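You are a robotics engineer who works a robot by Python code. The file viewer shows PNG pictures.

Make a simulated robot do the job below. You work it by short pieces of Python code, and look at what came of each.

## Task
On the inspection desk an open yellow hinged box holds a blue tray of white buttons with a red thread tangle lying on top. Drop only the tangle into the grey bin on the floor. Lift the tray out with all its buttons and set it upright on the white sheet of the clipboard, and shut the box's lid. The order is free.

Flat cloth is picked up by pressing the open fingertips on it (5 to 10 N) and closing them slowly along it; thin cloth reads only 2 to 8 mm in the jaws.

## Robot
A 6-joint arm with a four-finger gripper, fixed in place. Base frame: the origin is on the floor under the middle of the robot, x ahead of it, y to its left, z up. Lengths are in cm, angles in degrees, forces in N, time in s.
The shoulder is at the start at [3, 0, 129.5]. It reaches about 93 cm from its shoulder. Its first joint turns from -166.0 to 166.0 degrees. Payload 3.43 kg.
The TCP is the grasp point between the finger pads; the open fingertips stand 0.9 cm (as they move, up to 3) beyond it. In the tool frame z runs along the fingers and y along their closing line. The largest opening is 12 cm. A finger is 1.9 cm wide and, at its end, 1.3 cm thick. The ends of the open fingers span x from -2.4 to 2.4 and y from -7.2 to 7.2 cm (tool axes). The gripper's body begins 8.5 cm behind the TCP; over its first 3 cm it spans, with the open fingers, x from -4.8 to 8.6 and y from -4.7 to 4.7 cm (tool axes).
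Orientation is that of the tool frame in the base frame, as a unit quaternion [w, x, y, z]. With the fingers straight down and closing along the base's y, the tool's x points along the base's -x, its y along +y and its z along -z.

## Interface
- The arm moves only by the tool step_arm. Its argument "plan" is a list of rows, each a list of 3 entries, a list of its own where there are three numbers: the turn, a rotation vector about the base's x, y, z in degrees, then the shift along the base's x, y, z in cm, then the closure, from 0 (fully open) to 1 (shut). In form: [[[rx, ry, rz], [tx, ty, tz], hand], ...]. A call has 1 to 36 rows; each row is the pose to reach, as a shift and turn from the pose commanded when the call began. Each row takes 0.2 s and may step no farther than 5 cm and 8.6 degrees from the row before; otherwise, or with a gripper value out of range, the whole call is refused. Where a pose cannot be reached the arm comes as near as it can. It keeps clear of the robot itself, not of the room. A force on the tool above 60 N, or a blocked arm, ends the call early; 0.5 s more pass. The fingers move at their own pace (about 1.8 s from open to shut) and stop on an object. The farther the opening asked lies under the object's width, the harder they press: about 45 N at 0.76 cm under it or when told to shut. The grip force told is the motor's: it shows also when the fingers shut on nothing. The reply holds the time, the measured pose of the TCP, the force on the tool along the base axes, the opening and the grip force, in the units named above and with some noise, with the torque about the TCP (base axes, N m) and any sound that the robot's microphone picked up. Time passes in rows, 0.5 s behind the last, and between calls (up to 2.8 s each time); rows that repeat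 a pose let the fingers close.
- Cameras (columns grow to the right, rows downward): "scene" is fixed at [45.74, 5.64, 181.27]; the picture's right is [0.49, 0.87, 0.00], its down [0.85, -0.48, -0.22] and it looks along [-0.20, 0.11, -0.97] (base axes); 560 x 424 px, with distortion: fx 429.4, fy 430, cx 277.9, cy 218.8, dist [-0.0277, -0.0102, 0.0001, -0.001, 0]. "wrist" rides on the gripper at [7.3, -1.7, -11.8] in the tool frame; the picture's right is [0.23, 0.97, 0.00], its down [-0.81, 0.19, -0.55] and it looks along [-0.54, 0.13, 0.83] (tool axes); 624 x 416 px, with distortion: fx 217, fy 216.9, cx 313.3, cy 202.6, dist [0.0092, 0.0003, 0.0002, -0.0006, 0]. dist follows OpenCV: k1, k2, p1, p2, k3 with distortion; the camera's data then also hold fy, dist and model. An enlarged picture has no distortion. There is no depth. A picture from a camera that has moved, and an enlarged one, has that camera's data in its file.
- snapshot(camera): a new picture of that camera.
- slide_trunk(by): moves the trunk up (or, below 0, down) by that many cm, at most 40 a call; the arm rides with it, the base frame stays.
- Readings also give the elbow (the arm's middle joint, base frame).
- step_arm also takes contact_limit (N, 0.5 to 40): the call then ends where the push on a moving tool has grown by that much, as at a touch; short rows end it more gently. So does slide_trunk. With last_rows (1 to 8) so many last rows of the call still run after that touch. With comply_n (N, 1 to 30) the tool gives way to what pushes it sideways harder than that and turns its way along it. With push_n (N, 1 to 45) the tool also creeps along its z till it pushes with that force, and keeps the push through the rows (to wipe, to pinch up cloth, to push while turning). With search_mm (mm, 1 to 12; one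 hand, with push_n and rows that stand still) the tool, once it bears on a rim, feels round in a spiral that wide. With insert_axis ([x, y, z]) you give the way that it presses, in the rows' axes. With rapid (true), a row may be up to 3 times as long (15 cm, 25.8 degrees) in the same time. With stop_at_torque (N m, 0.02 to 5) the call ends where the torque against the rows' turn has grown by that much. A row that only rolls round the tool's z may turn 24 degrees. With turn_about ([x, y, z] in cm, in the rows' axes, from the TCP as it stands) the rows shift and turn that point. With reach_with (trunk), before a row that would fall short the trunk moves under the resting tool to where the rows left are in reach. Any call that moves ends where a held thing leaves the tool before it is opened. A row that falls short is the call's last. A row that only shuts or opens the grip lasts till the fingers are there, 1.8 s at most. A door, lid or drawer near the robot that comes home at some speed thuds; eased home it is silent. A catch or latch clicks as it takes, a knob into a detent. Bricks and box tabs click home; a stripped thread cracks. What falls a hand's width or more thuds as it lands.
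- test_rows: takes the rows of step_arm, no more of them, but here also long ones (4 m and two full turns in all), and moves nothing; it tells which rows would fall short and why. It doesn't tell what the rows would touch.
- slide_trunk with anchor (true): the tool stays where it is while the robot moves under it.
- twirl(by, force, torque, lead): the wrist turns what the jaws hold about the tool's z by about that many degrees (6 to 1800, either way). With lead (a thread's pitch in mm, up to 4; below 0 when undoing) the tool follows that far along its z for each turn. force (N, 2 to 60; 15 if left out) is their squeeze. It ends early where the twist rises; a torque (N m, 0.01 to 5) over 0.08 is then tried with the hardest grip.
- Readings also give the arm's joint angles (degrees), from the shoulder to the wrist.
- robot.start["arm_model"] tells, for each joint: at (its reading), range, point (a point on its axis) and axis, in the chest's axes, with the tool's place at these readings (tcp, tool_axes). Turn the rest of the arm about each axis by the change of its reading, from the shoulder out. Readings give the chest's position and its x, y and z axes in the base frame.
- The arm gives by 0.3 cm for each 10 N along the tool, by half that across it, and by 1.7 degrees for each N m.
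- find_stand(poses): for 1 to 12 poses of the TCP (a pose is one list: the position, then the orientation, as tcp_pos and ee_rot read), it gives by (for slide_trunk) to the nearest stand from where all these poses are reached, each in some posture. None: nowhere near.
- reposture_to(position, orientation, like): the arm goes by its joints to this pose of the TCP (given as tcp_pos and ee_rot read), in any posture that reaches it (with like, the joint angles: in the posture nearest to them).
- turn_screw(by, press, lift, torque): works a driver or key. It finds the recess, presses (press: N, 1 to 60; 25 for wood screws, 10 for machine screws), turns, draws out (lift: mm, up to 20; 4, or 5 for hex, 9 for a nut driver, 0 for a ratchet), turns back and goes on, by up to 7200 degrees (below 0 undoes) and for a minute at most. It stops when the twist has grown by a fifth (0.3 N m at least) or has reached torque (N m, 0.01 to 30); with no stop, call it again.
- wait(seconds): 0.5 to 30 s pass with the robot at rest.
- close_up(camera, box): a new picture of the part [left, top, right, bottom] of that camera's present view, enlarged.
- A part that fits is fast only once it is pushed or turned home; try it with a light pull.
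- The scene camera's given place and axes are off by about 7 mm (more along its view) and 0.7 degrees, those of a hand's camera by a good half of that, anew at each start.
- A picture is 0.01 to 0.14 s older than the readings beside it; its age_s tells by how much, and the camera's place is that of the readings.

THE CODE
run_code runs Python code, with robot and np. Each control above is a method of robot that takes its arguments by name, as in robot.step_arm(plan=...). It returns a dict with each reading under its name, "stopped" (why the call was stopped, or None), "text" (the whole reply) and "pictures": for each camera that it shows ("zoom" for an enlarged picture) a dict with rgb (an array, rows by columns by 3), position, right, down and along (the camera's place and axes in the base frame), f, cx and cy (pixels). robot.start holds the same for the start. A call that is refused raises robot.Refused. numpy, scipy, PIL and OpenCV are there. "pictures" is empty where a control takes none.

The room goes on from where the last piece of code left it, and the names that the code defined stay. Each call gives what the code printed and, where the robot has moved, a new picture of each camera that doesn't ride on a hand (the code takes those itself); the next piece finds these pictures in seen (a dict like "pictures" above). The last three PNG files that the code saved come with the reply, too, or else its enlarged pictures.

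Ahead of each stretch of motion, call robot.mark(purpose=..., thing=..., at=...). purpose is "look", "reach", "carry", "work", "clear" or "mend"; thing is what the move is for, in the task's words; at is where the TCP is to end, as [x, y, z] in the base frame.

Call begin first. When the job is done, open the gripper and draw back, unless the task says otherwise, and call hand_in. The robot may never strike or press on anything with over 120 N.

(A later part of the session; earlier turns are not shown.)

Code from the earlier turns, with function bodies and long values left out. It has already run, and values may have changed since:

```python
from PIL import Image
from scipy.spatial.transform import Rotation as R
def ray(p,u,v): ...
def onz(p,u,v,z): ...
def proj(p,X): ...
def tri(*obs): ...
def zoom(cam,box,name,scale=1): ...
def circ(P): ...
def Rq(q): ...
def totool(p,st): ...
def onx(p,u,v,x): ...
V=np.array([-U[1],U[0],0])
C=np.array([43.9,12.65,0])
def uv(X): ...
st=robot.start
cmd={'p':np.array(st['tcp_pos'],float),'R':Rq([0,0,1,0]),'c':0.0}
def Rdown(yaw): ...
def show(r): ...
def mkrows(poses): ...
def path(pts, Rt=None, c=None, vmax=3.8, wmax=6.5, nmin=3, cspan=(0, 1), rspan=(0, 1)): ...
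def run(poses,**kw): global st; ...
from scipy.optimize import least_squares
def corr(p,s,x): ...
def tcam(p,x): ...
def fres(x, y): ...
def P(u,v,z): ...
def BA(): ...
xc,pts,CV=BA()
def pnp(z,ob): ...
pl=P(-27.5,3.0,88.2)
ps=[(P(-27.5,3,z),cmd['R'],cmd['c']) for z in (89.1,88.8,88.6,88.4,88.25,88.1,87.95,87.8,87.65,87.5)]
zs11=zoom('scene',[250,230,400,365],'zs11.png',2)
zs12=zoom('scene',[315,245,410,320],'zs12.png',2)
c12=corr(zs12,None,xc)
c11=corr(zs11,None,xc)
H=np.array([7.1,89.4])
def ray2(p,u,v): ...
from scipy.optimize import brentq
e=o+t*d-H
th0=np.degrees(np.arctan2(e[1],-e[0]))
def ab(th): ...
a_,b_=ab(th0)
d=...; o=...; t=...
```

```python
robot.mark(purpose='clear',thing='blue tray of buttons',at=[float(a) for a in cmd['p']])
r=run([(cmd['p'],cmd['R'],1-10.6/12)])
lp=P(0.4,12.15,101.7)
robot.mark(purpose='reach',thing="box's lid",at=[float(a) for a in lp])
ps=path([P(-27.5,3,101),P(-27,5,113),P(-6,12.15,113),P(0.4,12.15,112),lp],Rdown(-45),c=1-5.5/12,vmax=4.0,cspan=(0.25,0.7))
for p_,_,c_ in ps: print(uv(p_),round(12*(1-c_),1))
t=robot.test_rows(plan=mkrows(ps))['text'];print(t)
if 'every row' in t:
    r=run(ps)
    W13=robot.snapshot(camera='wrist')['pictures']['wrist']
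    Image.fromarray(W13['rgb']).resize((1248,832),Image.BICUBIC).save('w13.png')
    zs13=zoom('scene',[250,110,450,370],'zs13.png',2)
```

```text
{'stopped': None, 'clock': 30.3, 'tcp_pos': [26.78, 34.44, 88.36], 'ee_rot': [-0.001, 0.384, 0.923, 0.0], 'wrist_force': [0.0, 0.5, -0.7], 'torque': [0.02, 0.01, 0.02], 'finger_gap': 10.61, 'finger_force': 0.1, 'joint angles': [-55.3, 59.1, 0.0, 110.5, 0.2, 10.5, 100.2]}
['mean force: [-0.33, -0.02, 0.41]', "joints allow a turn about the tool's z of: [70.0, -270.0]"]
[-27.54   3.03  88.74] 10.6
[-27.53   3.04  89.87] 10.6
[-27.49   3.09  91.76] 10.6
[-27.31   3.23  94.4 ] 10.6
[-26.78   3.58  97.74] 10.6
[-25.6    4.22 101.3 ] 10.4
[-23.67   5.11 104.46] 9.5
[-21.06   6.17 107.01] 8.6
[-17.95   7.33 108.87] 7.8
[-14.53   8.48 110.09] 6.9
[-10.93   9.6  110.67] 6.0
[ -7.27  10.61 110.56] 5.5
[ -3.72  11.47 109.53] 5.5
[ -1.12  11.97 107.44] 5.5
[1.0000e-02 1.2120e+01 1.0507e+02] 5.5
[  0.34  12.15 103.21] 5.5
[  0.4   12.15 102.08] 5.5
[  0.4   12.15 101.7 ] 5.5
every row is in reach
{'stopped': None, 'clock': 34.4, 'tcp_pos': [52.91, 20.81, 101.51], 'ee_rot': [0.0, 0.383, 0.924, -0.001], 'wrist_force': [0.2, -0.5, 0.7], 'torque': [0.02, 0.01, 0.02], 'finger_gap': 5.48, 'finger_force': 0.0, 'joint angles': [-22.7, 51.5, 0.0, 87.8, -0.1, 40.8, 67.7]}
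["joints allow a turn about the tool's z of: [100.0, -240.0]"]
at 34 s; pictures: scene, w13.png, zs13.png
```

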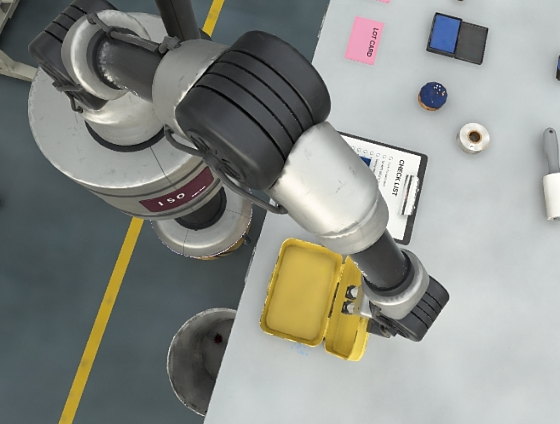

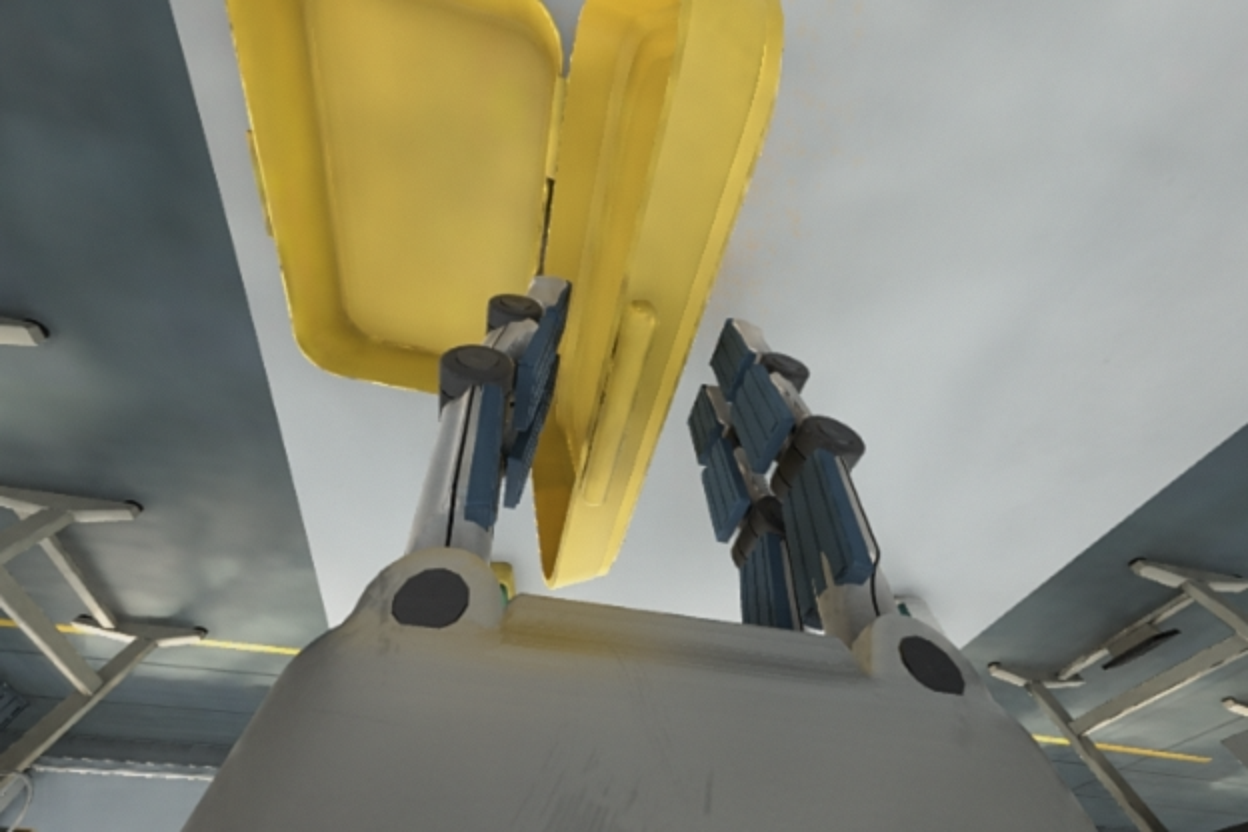

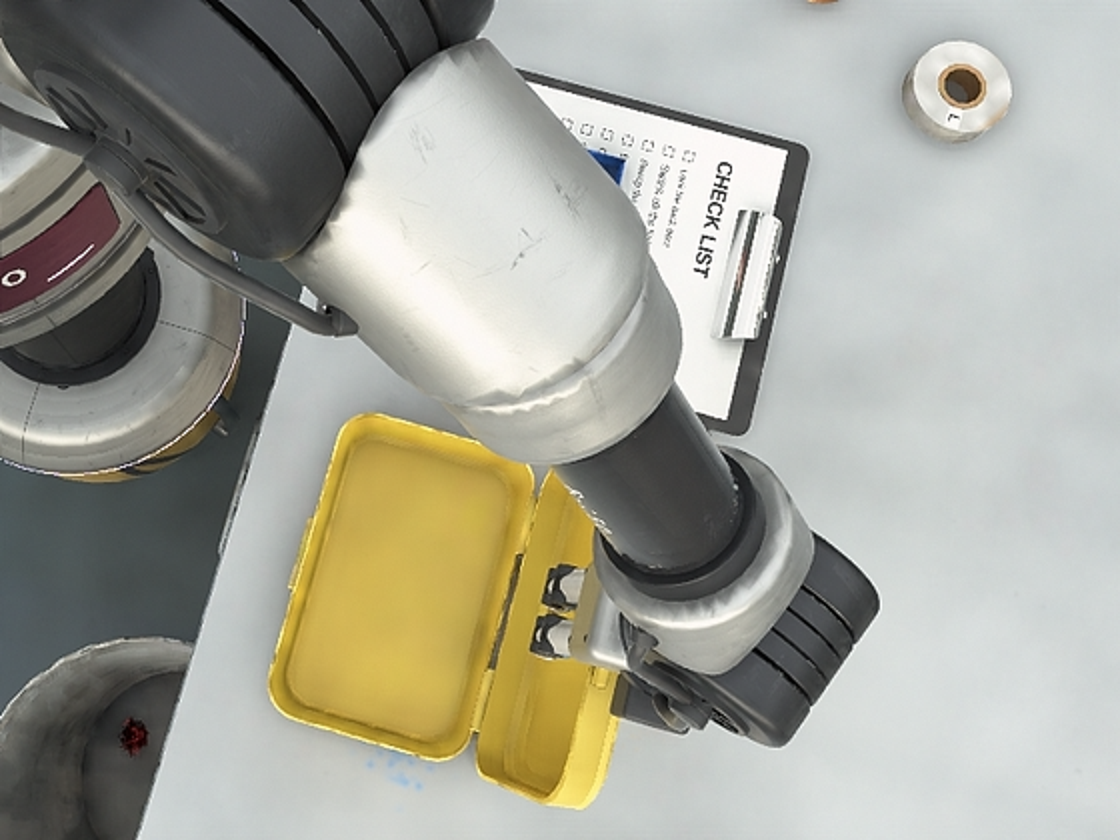

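```python
def tipz(g): return 2.7-5.4+np.sqrt(5.4**2-(g/2-1.74)**2)
def lidpt(th,a,b): a_,b_=ab(th);return H+a*a_+b*b_
g=5.5;ps=[]
way=[(14.5,99.0),(13.7,99.05)]
for th in (101,96,91):
    q=lidpt(th,12.7,3.1);way.append((q[0],q[1]-1.95))
for th,a in ((85,10.7),(79,10.5),(73,10.3),(68,10.15),(64,10.05),(61,10.0),(60,10.0)):
    way.append(tuple(lidpt(th,a,3.1)))
ps=[(P(0.4,v-g/2,z+tipz(g)),cmd['R'],cmd['c']) for v,z in way]
for p_,_,_ in ps: print(uv(p_))
robot.mark(purpose='work',thing="box's lid",at=[float(a) for a in ps[-1][0]])
r=run(ps,contact_limit=5)
W14=robot.snapshot(camera='wrist')['pictures']['wrist']
Image.fromarray(W14['rgb']).resize((1248,832),Image.BICUBIC).save('w14.png')
z14=zoom('wrist',[210,100,450,260],'z14.png',2)
zs14=zoom('scene',[250,230,400,365],'zs14.png',2)
```

```text
[  0.4   11.75 101.6 ]
[  0.4   10.95 101.65]
[  0.4    9.82 101.93]
[  0.4    8.76 102.36]
[  0.4    7.67 102.7 ]
[  0.4    6.51 102.93]
[  0.4    5.39 102.9 ]
[  0.4    4.3  102.76]
[  0.4    3.42 102.58]
[  0.4    2.73 102.4 ]
[  0.4    2.21 102.25]
[  0.4    2.03 102.21]
{'stopped': None, 'clock': 39.2, 'tcp_pos': [45.64, 13.87, 102.04], 'ee_rot': [0.0, 0.383, 0.924, 0.0], 'wrist_force': [-0.3, -0.3, -0.1], 'torque': [-0.08, 0.03, 0.01], 'finger_gap': 5.48, 'finger_force': 0.2, 'joint angles': [-17.9, 40.9, 0.0, 110.6, 0.0, 28.5, 63.0]}
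["joints allow a turn about the tool's z of: [110.0, -230.0]"]
at 39 s; pictures: scene, w14.png, z14.png, zs14.png
```

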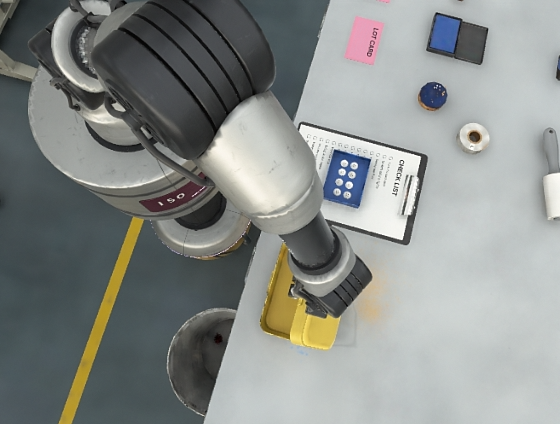

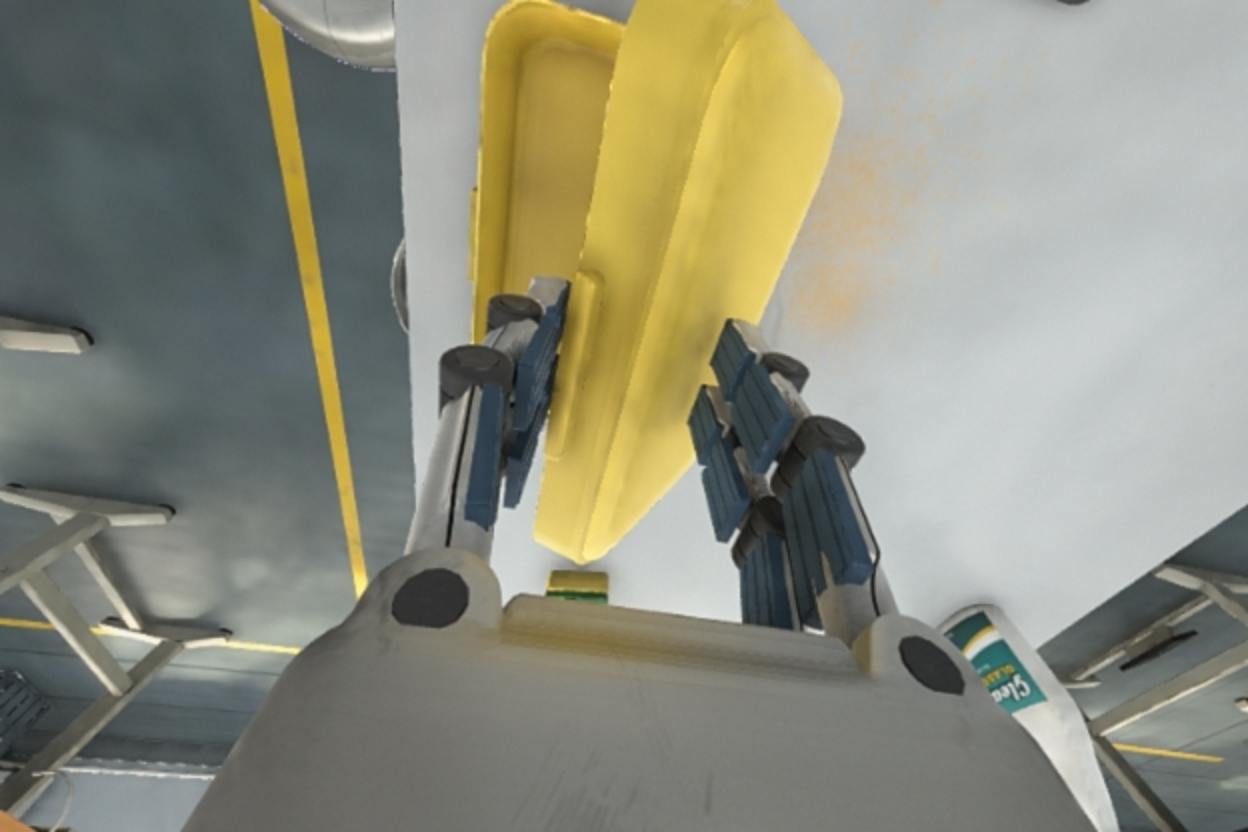

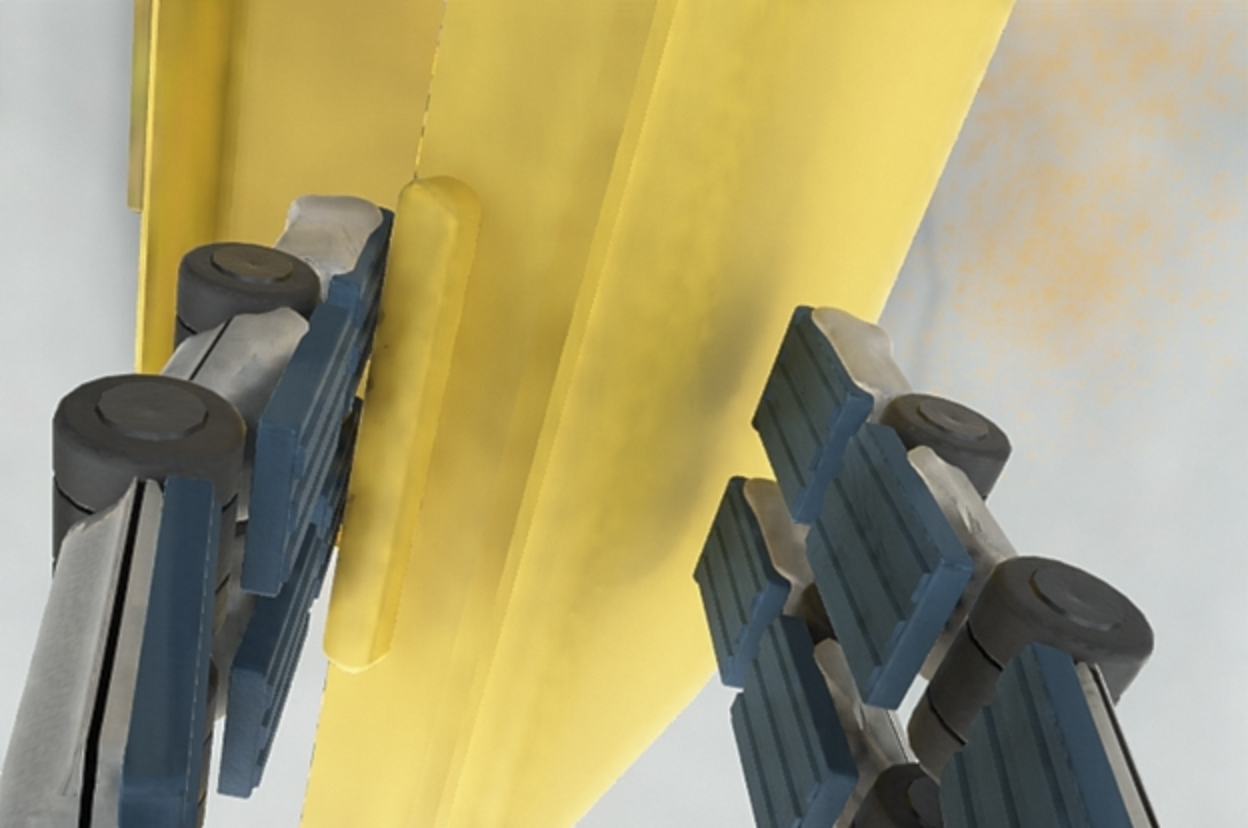

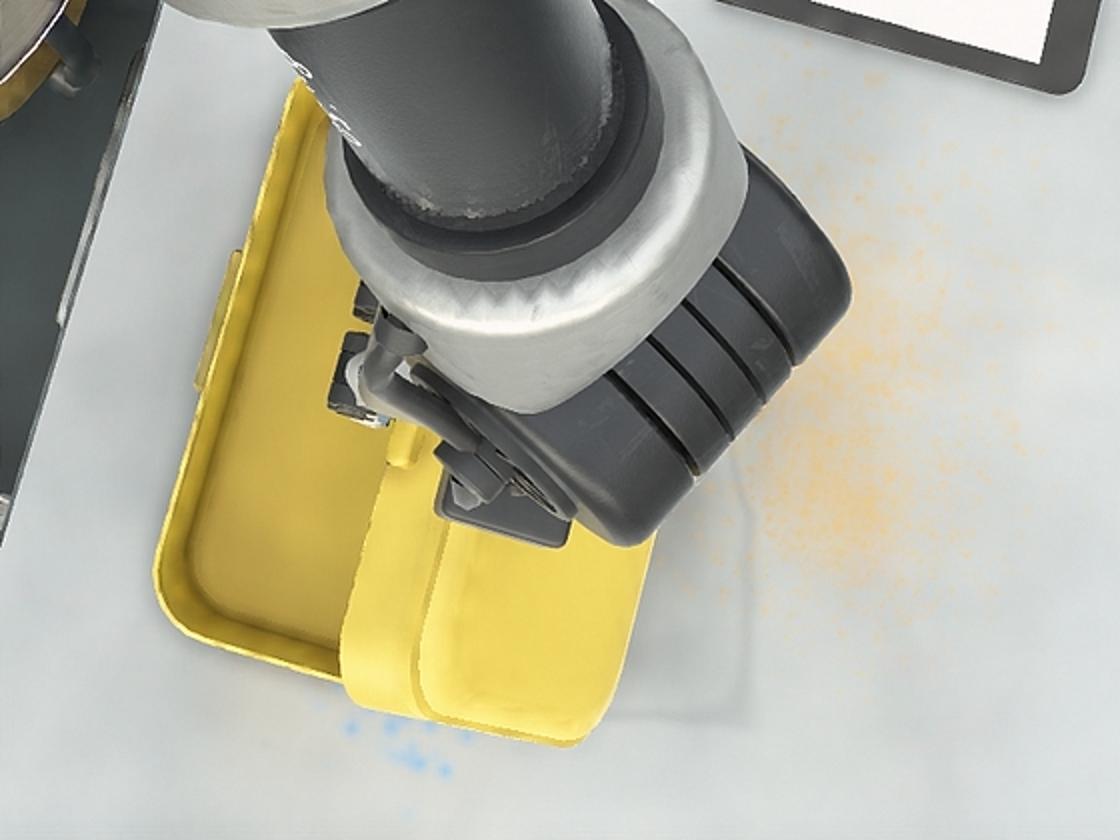

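```python
tc=tcam(z14,xc[6:12]);c14=corr(z14,st,xc);cs14=corr(zs14,None,xc)
for z in (0,0.5,1): print(z,[onz(tc,*q,z).round(2) for q in [(399,195),(362,400),(324,650)]])
def solve_th(p,u,v,a,b):
    o,d=ray2(p,u,v)
    return round(brentq(lambda th:(lambda w:w[0]*d[1]-w[1]*d[0])(lidpt(th,a,b)-o),30,80),1)
print('rim',[solve_th(c14,*q,13.85,0) for q in [(440,20),(418,165),(325,690),(303,815)]],solve_th(cs14,360,540,13.85,0))
print('tab',[solve_th(c14,*q,14.5,0.25) for q in [(399,195),(324,650)]])
print('top corner',[solve_th(c14,*q,13.3,2.6) for q in [(672,20),(560,400),(452,820)]])
print('hinge sil',[ray2(c14,*q) for q in [(1010,5),(585,820)]])
print('front rim',[uv(onz(cs14,*q,89.3)) for q in [(272,145),(166,520)]])
z15=zoom('wrist',[240,130,360,210],'z15.png',2)
zs15=zoom('scene',[270,262,363,332],'zs15.png',2)
```

```text
0 [array([ 3.48, -2.59,  0.  ]), array([ 1.01, -2.62,  0.  ]), array([-2.85, -2.56,  0.  ])]
0.5 [array([ 3.32, -2.62,  0.5 ]), array([ 0.74, -2.65,  0.5 ]), array([-3.28, -2.59,  0.5 ])]
1 [array([ 3.16, -2.64,  1.  ]), array([ 0.48, -2.67,  1.  ]), array([-3.71, -2.61,  1.  ])]
rim [56.3, 56.5, 56.8, 56.9] 56.5
tab [56.7, 57.1]
top corner [55.4, 55.2, 56.0]
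hinge sil [(array([-6.58344689e-02,  1.13889999e+02]), array([ 0.37794417, -0.92462468])), (array([-6.58344689e-02,  1.13889999e+02]), array([ 0.21637036, -0.66994171]))]
front rim [array([-5.78, -6.8 , 89.3 ]), array([ 7.5, -6.6, 89.3])]
at 39 s; pictures: z15.png, zs15.png
```

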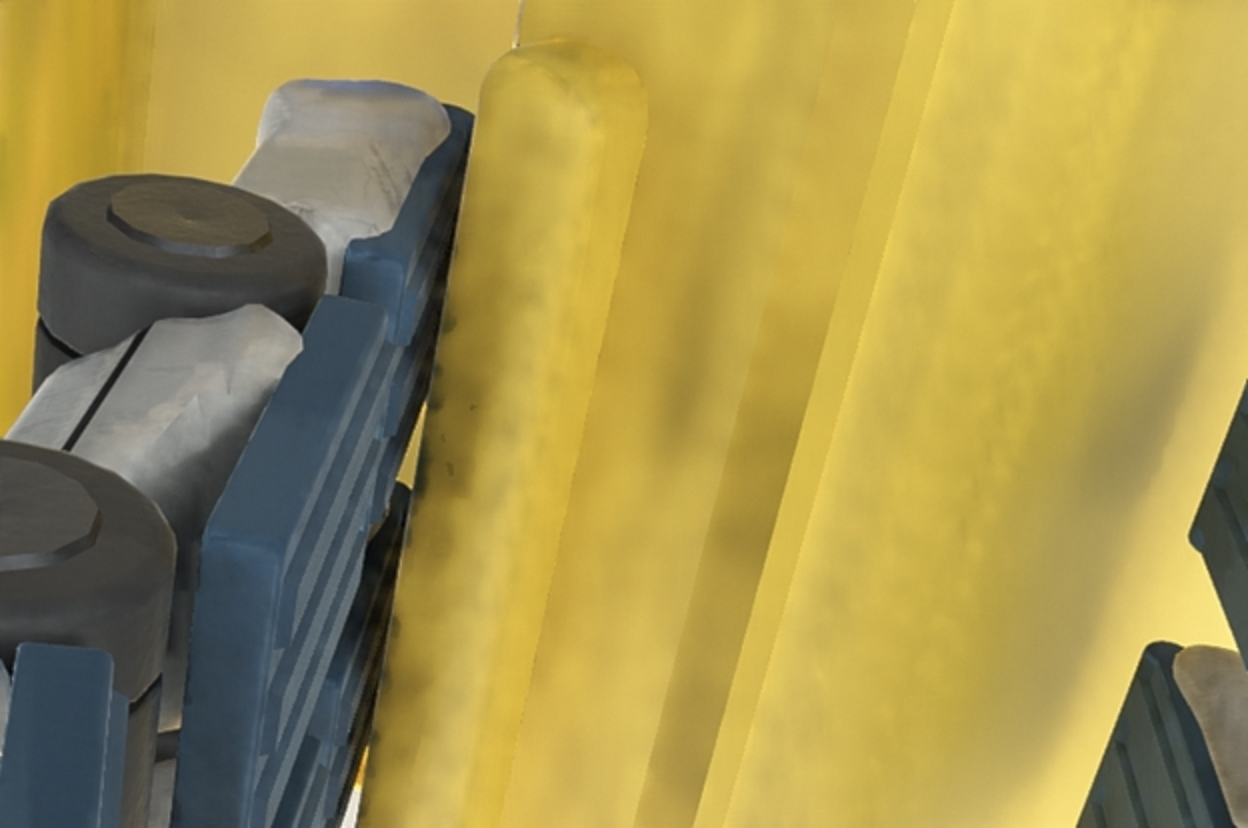

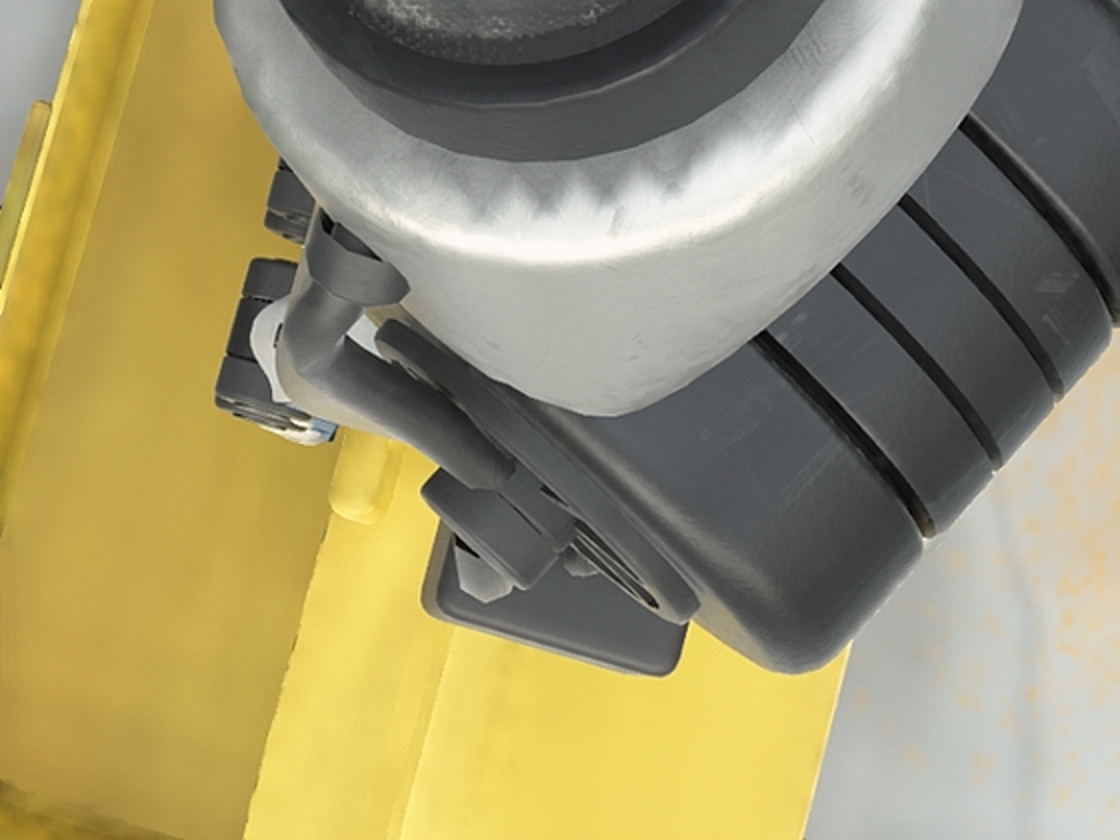

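```python
am=robot.start['arm_model']
def fk(q):
    p=np.array(am['tcp'],float);M=R.from_matrix(np.array(am['tool_axes']).T)
    for i in range(6,-1,-1):
        ax=np.array(am['axis'][i],float)
        if not ax.any(): continue
        Q=R.from_rotvec(ax/np.linalg.norm(ax)*(q[i]-am['at'][i]),degrees=True);c=np.array(am['point'][i])
        p=Q.apply(p-c)+c;M=Q*M
    return p+np.array(st['chest position']),M
def ik(p,Rt,q0):
    f=lambda q:np.r_[fk(q)[0]-p,(fk(q)[1]*Rt.inv()).as_rotvec(degrees=True),q[2],1e-4*(q-q0)]
    return least_squares(f,q0).x
Uh=R.from_euler('z',-45,degrees=True).apply([1,0,0])
def Rt(phi): return R.from_rotvec(Uh*phi,degrees=True)*Rdown(-45)
print(Rt(20).apply([0,0,1])@V)
def pose_near(tip,phi,g):
    f=np.radians(phi);d=np.array([np.sin(f),-np.cos(f)]);y=np.array([np.cos(f),np.sin(f)])
    t=np.array(tip)+g/2*y-tipz(g)*d
    return (P(0.4,t[0],t[1]+0.1),Rt(phi),1-g/12),np.array(tip)+g*y
def sup(th,phi,g,s):
    f=np.radians(phi);tip=lidpt(th,14.5,0.2)+s*np.array([np.sin(f),-np.cos(f)])
    po,far=pose_near(tip,phi,g);return po,tip,(far-H)@ab(th)[1]
print(uv(sup(56.5,0,5.5,2.1)[0][0]),uv(cmd['p']))
N=18;tt=(np.arange(N)+.5)/N;w=np.minimum(1,np.minimum(tt/0.15,(1.05-tt)/0.35));fr=np.cumsum(w)/w.sum()
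ps=[];q=np.array(st['joint angles'])
for i,a in enumerate(fr):
    th=56.5+(4-56.5)*a;phi=27*a;g=min(10.4,5.5+0.35*(i+1));s_=2.1+(1.1-2.1)*a
    po,tip,bf=sup(th,phi,g,s_);ps.append(po);q=ik(po[0],po[1],q)
    print(round(th,1),round(phi,1),round(g,2),tip.round(2),round(bf,2),uv(po[0]),q.round(0))
print(robot.test_rows(plan=mkrows(ps))['text'])
```

```text
0.3420033805083319
[  0.4    2.01 102.21] [  0.4    2.03 102.21]
55.8 0.3 5.85 [-0.87 99.42] 3.9 [  0.4    2.04 102.11] [-18.  41.  -0. 111.   0.  28.  63.]
53.8 1.4 6.2 [-1.25 99.17] 4.12 [  0.4    1.78 101.87] [-18.  41.  -0. 112.   1.  26.  61.]
50.4 3.1 6.55 [-1.88 98.72] 4.29 [  0.4    1.26 101.47] [-17.  40.   0. 114.   4.  23.  58.]
46.8 5.0 6.9 [-2.52 98.19] 4.44 [  0.4    0.7  101.01] [-16.  40.  -0. 117.   8.  19.  54.]
43.1 6.9 7.25 [-3.13 97.62] 4.57 [  0.4    0.19 100.5 ] [-15.  40.  -0. 119.  13.  15.  47.]
39.4 8.8 7.6 [-3.7  97.01] 4.68 [ 0.4  -0.29 99.96] [-14.  40.   0. 121.  22.  12.  37.]
35.8 10.7 7.95 [-4.23 96.37] 4.79 [ 0.4  -0.73 99.38] [-13.  40.  -0. 123.  38.   9.  21.]
32.1 12.5 8.3 [-4.72 95.69] 4.87 [ 0.4  -1.13 98.77] [-12.  41.   0. 125.  64.   8.  -6.]
28.5 14.4 8.65 [-5.16 94.97] 4.94 [ 0.4  -1.48 98.13] [-11.  42.  -0. 127.  94.   8. -37.]
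24.8 16.3 9.0 [-5.56 94.23] 4.99 [ 0.4  -1.78 97.46] [-10.  43.   0. 128. 116.  10. -60.]
21.2 18.2 9.35 [-5.9  93.47] 5.02 [ 0.4  -2.03 96.77] [ -9.  44.   0. 129. 128.  13. -73.]
17.5 20.0 9.7 [-6.2  92.68] 5.04 [ 0.4  -2.23 96.05] [ -8.  46.   0. 130. 135.  17. -81.]
13.9 21.9 10.05 [-6.45 91.87] 5.03 [ 0.4  -2.38 95.32] [ -7.  47.   0. 131. 139.  20. -87.]
10.7 23.5 10.4 [-6.62 91.17] 5.04 [ 0.4  -2.43 94.67] [ -7.  49.  -0. 131. 142.  24. -90.]
8.2 24.9 10.4 [-6.73 90.59] 4.88 [ 0.4  -2.62 94.19] [ -6.  50.  -0. 132. 143.  26. -93.]
6.2 25.9 10.4 [-6.8  90.14] 4.75 [ 0.4  -2.75 93.81] [ -5.  51.  -0. 132. 144.  28. -94.]
4.8 26.6 10.4 [-6.83 89.82] 4.67 [ 0.4  -2.83 93.54] [ -5.  52.   0. 132. 144.  30. -95.]
4.0 27.0 10.4 [-6.85 89.63] 4.61 [ 0.4  -2.87 93.38] [ -5.  52.  -0. 132. 145.  31. -96.]
every row is in reach
at 39 s; pictures: scene
```

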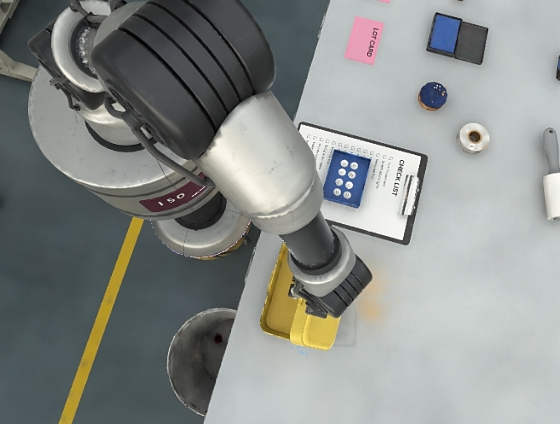

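```python
ths=[55.3,53,50,46.8,43.6,40.6,38,36,34.3,32.8,31.3,29.8,28.2,26.4,24.2,21.6,18.8,16,13.2,10.6,8.3,6.4,5.0]
ps=[];q=np.array(st['joint angles'])
for i,th in enumerate(ths):
    a=(56.5-th)/(56.5-5);phi=27*a;g=min(10.4,5.5+0.49*(i+1));s_=2.1+(1.15-2.1)*a
    po,tip,bf=sup(th,phi,g,s_);ps.append(po);q=ik(po[0],po[1],q)
    print(round(th,1),round(phi,1),round(g,2),tip.round(2),round(bf,2),uv(po[0]),q.round(0))
for tip in [(-6.98,89.6),(-7.15,89.42),(-7.33,89.3),(-7.55,89.25),(-7.9,89.25),(-8.3,89.3)]:
    ps.append(pose_near(tip,27,10.4)[0])
t=robot.test_rows(plan=mkrows(ps))['text'];print(t)
robot.mark(purpose='work',thing="box's lid",at=[float(a) for a in ps[-1][0]])
if 'every row' in t:
    r=run(ps,contact_limit=8)
    W16=robot.snapshot(camera='wrist')['pictures']['wrist']
    Image.fromarray(W16['rgb']).resize((1248,832),Image.BICUBIC).save('w16.png')
    z16=zoom('wrist',[150,70,390,230],'z16.png',2)
    zs16=zoom('scene',[230,225,380,360],'zs16.png',2)
```

```text
55.3 0.6 5.99 [-0.97 99.36] 4.0 [  0.4    2.   102.04] [-18.  41.  -0. 111.   1.  28.  62.]
53 1.8 6.48 [-1.4  99.07] 4.33 [  0.4    1.76 101.76] [-17.  41.  -0. 112.   2.  25.  61.]
50 3.4 6.97 [-1.95 98.66] 4.62 [  0.4    1.39 101.37] [-17.  40.   0. 114.   4.  22.  58.]
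46.8 5.1 7.46 [-2.51 98.19] 4.88 [  0.4    1.   100.93] [-16.  40.  -0. 116.   8.  19.  54.]
43.6 6.8 7.95 [-3.04 97.7 ] 5.13 [  0.4    0.64 100.46] [-15.  40.  -0. 118.  12.  16.  49.]
40.6 8.3 8.44 [-3.52 97.2 ] 5.38 [ 0.4   0.35 99.99] [-15.  41.   0. 120.  19.  13.  41.]
38 9.7 8.93 [-3.91 96.75] 5.62 [ 0.4   0.16 99.54] [-14.  41.   0. 121.  27.  11.  33.]
36 10.7 9.42 [-4.19 96.39] 5.88 [ 0.4   0.1  99.15] [-14.  41.  -0. 122.  36.   9.  23.]
34.3 11.6 9.91 [-4.42 96.08] 6.15 [ 0.4   0.1  98.79] [-13.  42.  -0. 122.  46.   8.  13.]
32.8 12.4 10.4 [-4.62 95.8 ] 6.41 [ 0.4   0.15 98.43] [-13.  42.   0. 123.  56.   8.   3.]
31.3 13.2 10.4 [-4.81 95.51] 6.32 [ 4.000e-01 -8.000e-02  9.821e+01] [-13.  42.  -0. 124.  69.   8. -10.]
29.8 14.0 10.4 [-4.99 95.22] 6.24 [ 0.4  -0.3  97.98] [-12.  43.  -0. 124.  82.   8. -24.]
28.2 14.8 10.4 [-5.18 94.9 ] 6.14 [ 0.4  -0.52 97.73] [-12.  43.  -0. 125.  95.   8. -37.]
26.4 15.8 10.4 [-5.38 94.54] 6.04 [ 0.4  -0.77 97.45] [-11.  43.   0. 126. 107.   9. -50.]
24.2 16.9 10.4 [-5.61 94.09] 5.91 [ 0.4  -1.05 97.09] [-11.  44.   0. 127. 118.  11. -62.]
21.6 18.3 10.4 [-5.85 93.54] 5.75 [ 0.4  -1.37 96.65] [-10.  45.  -0. 128. 127.  13. -71.]
18.8 19.8 10.4 [-6.09 92.94] 5.59 [ 0.4  -1.68 96.16] [ -9.  46.   0. 129. 133.  16. -79.]
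16 21.2 10.4 [-6.29 92.33] 5.42 [ 0.4  -1.97 95.66] [ -8.  47.   0. 130. 137.  19. -84.]
13.2 22.7 10.4 [-6.47 91.71] 5.24 [ 0.4  -2.23 95.15] [ -7.  48.   0. 131. 140.  22. -88.]
10.6 24.1 10.4 [-6.6  91.12] 5.08 [ 0.4  -2.45 94.66] [ -6.  49.  -0. 132. 142.  24. -91.]
8.3 25.3 10.4 [-6.7 90.6] 4.94 [ 0.4  -2.62 94.22] [ -6.  50.   0. 132. 143.  27. -93.]
6.4 26.3 10.4 [-6.77 90.16] 4.82 [ 0.4  -2.74 93.86] [ -5.  51.  -0. 132. 144.  29. -94.]
5.0 27.0 10.4 [-6.81 89.84] 4.74 [ 0.4  -2.83 93.59] [ -5.  52.   0. 132. 144.  30. -95.]
every row is in reach
{'stopped': None, 'clock': 45.6, 'tcp_pos': [41.09, 9.22, 92.87], 'ee_rot': [0.091, 0.371, 0.899, 0.216], 'wrist_force': [-0.1, -0.2, -0.4], 'torque': [-0.02, 0.03, -0.01], 'finger_gap': 10.43, 'finger_force': 0.0, 'joint angles': [-2.5, 52.9, 0.0, 134.0, 145.2, 32.5, -99.0]}
["joints allow a turn about the tool's z of: [270.0, -70.0]", 'heard: click']
at 46 s; pictures: scene, w16.png, z16.png, zs16.png
```

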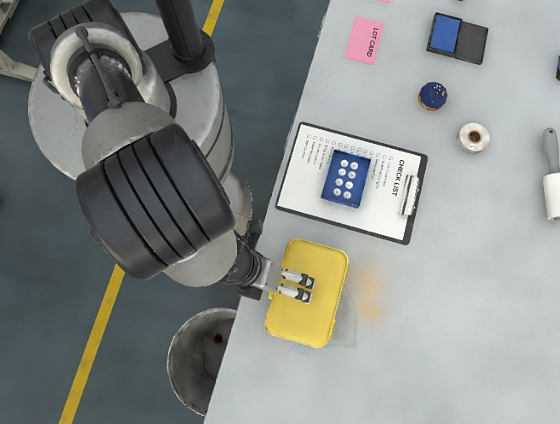

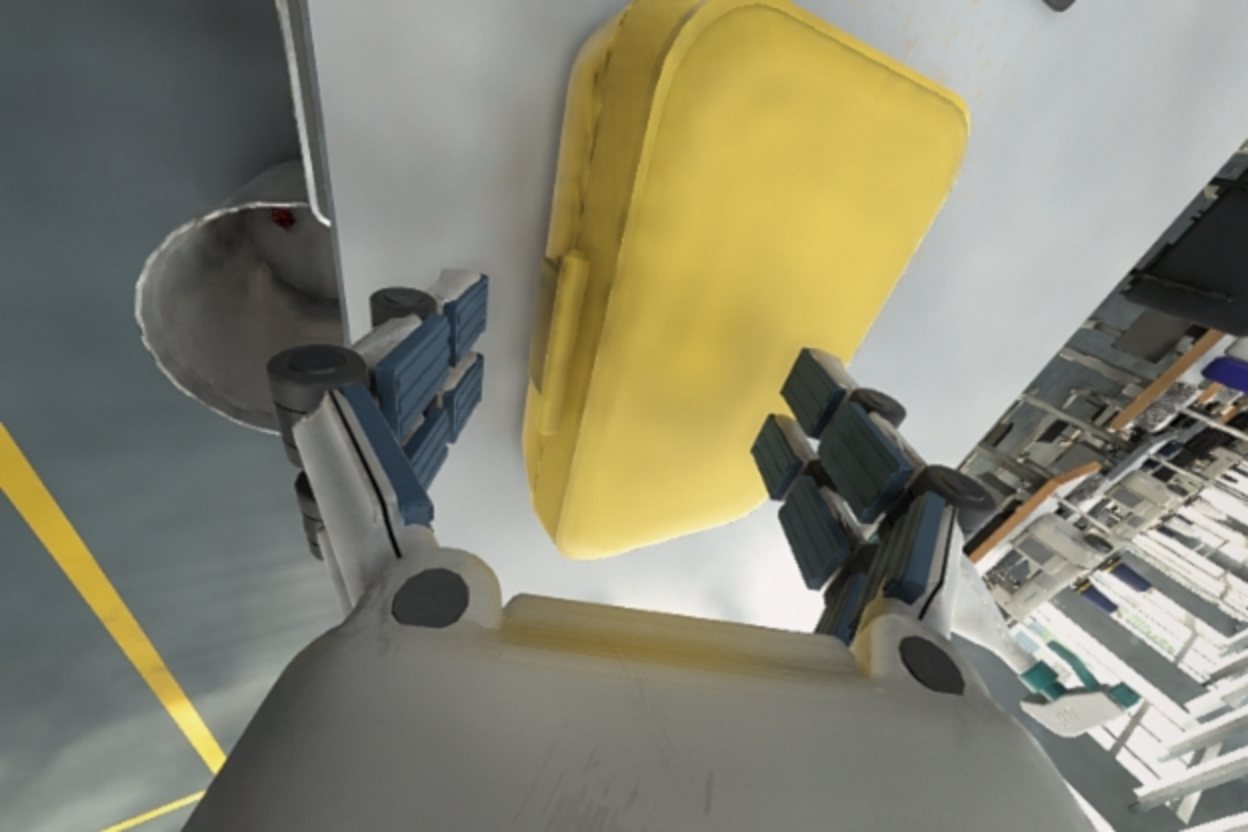

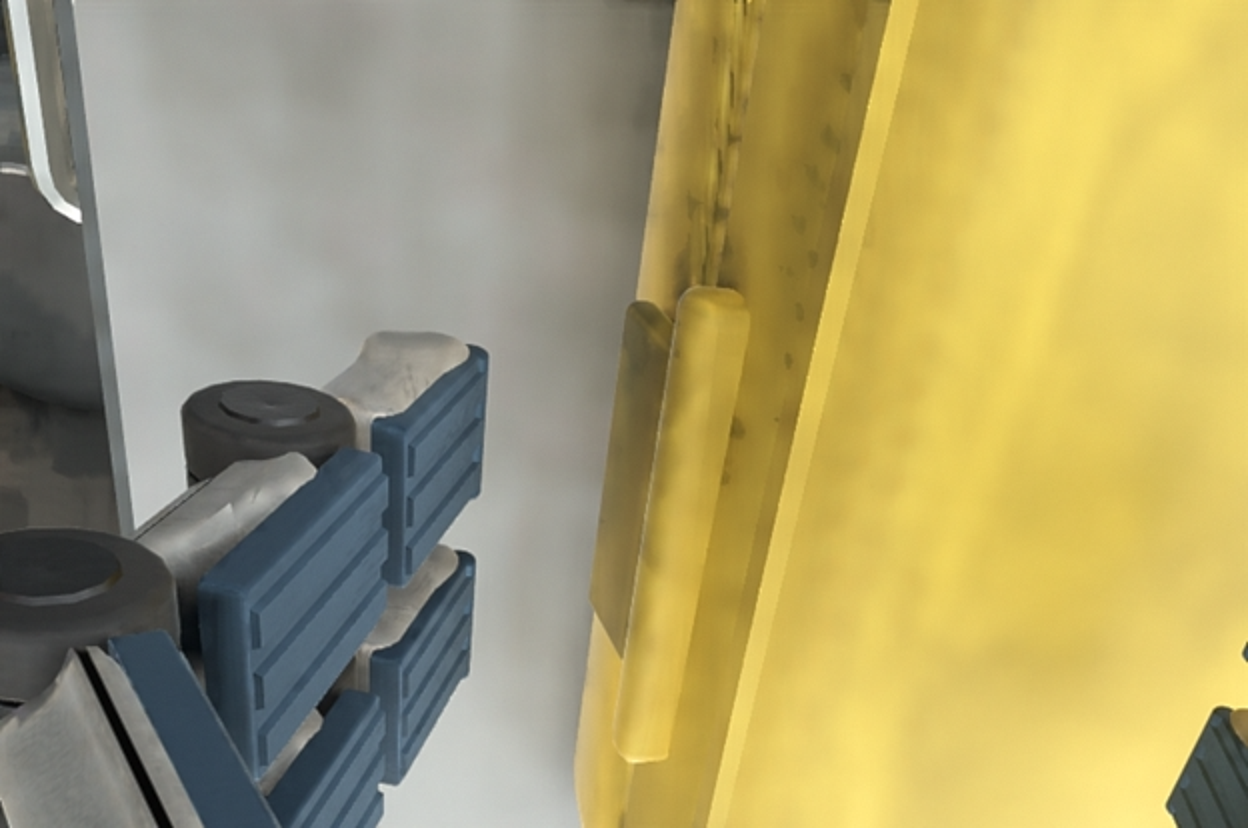

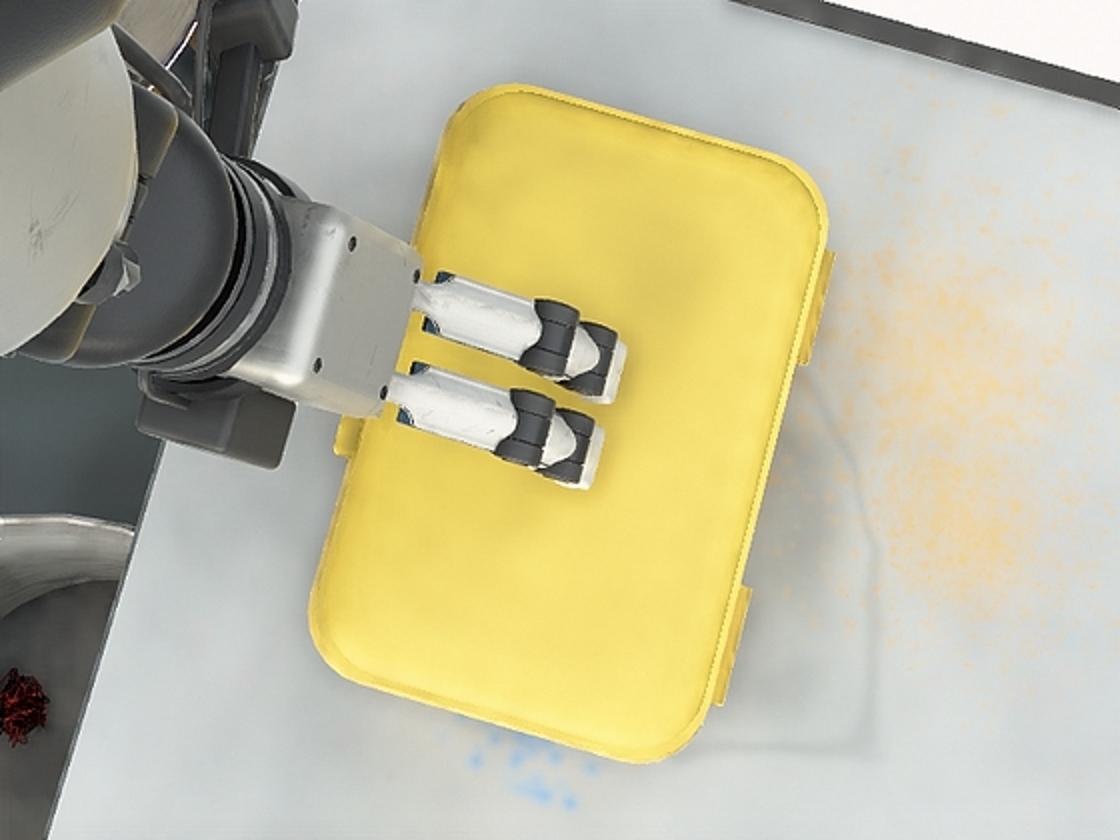

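```python
z17=zoom('wrist',[240,0,375,90],'z17.png',2)
z18=zoom('wrist',[230,90,335,160],'z18.png',2)
c16=corr(z16,st,xc);cs16=corr(zs16,None,xc)
print('hinge',[uv(onz(cs16,*q,89.4)) for q in [(831,252),(803,365),(746,588),(718,705)]])
for n,q in [('seam a',(704,200)),('seam b',(713,200)),('seam c',(724,200))]:
    o,d=ray2(c16,*q);print(n,o+d*(-6.75-o[0])/d[0])
def sth(p,u,v,a,b):
    o,d=ray2(p,u,v)
    return round(brentq(lambda th:(lambda w:w[0]*d[1]-w[1]*d[0])(lidpt(th,a,b)-o),-10,20),1)
print('tab',sth(c16,650,480,14.5,.25),'top',sth(c16,815,400,13.3,2.6))
```

```text
hinge [array([-7.53,  8.37, 89.4 ]), array([-3.5 ,  8.42, 89.4 ]), array([ 4.26,  8.46, 89.4 ]), array([ 8.21,  8.55, 89.4 ])]
seam a [-6.75       91.03637788]
seam b [-6.75       91.26071912]
seam c [-6.75       91.52530312]
tab 8.8 top 3.8
at 46 s; pictures: z17.png, z18.png
```

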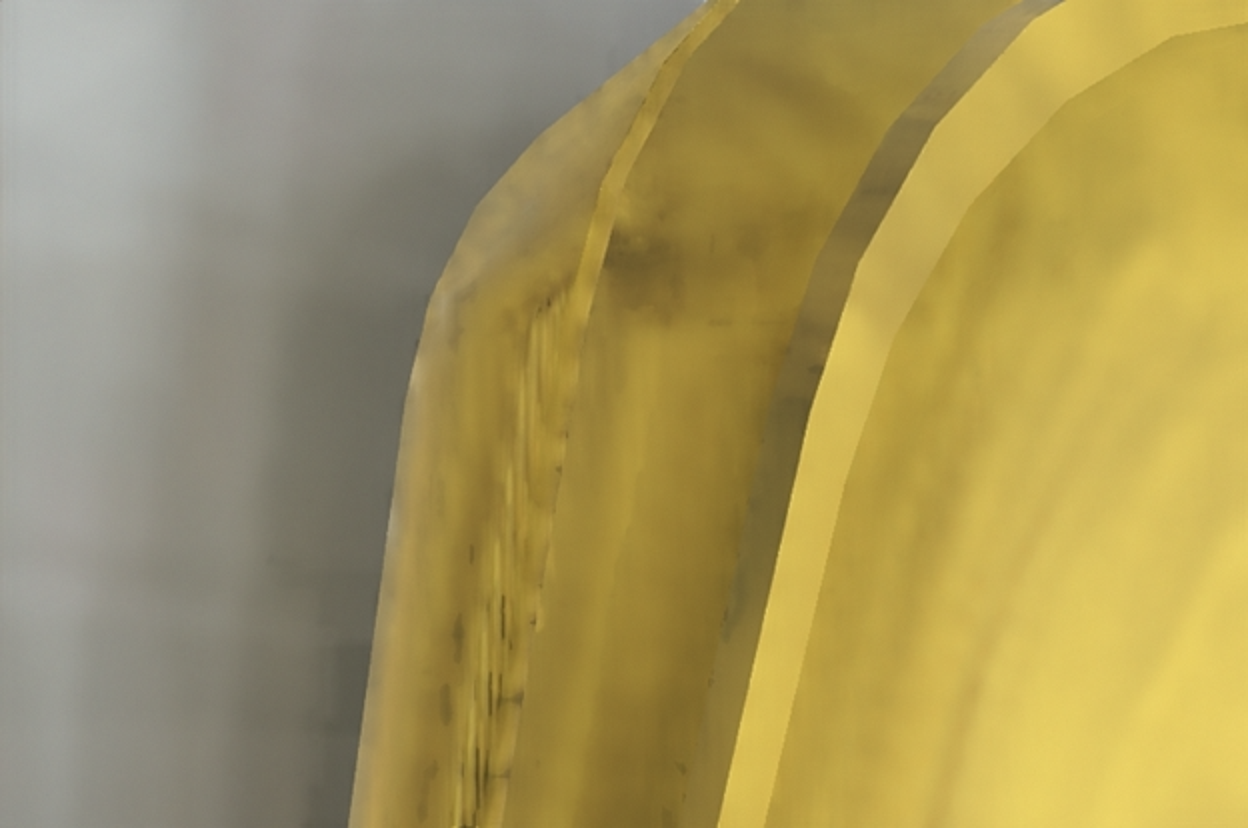

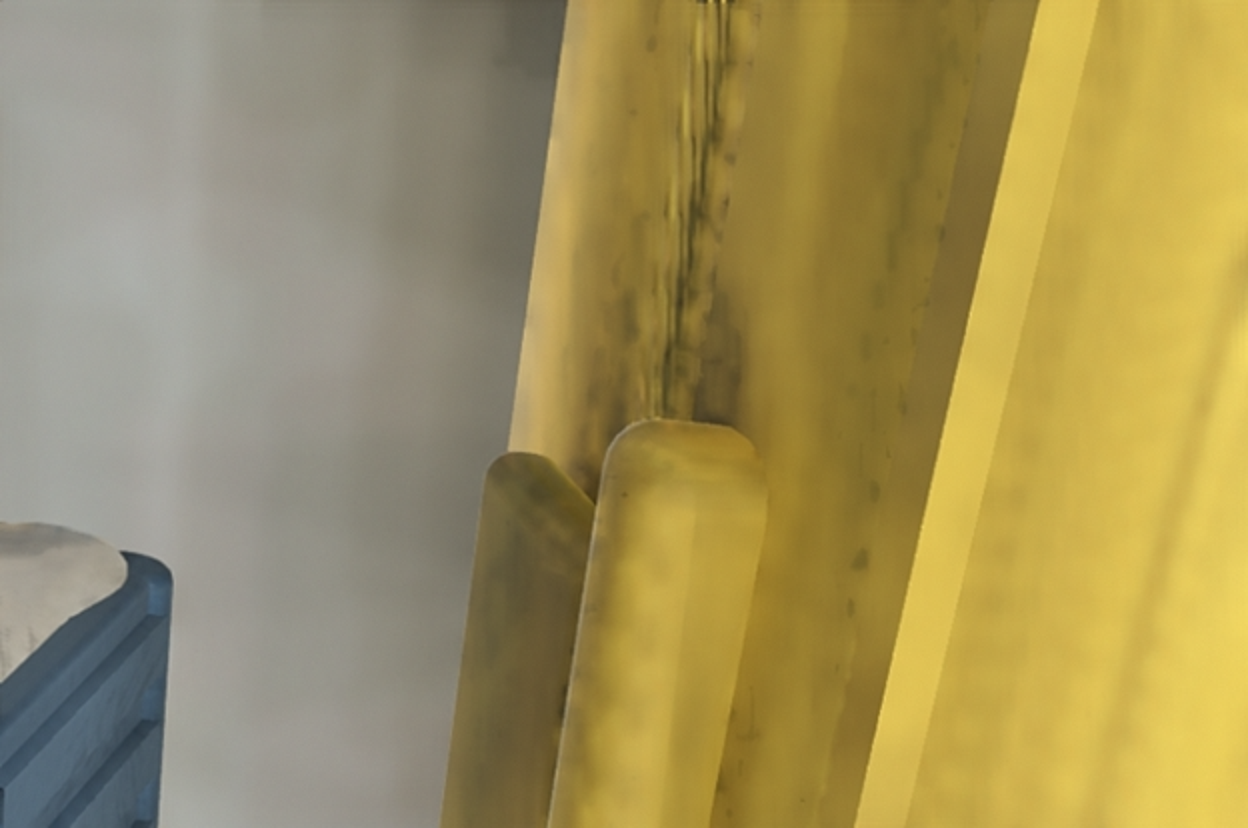

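```python
print('old outer',[uv(onz(c12,*q,89.4)) for q in [(350,215),(301,418),(197,817)]])
H=np.array([8.08,89.4])
for n,q in [('seam a',(704,200)),('seam b',(713,200)),('seam c',(724,200))]:
    o,d=ray2(c16,*q);print(n,o+d*(-5.77-o[0])/d[0])
print('tab',sth(c16,650,480,14.5,.25),'top',sth(c16,815,400,13.3,2.6))
c17=corr(z17,st,xc)
for q in [(583,255),(604,255)]: print(uv(onz(c17,*q,89.35)))
X,e=tri((cs16,343,454),(c16,642,760));print('tab end',uv(X),e)
zs19=zoom('scene',[305,140,405,215],'zs19.png',2)
z19=zoom('wrist',[225,200,345,280],'z19.png',2)
```

```text
old outer [array([-7.52,  7.28, 89.4 ]), array([-3.49,  7.37, 89.4 ]), array([ 4.25,  7.4 , 89.4 ])]
seam a [-5.77       88.73601522]
seam b [-5.77       89.00547333]
seam c [-5.77       89.32326735]
tab 1.4 top -1.5
[-7.87 -5.82 89.35]
[-7.91 -5.69 89.35]
tab end [ 3.93 -5.87 90.19] [0.04, 0.04]
at 46 s; pictures: zs19.png, z19.png
```

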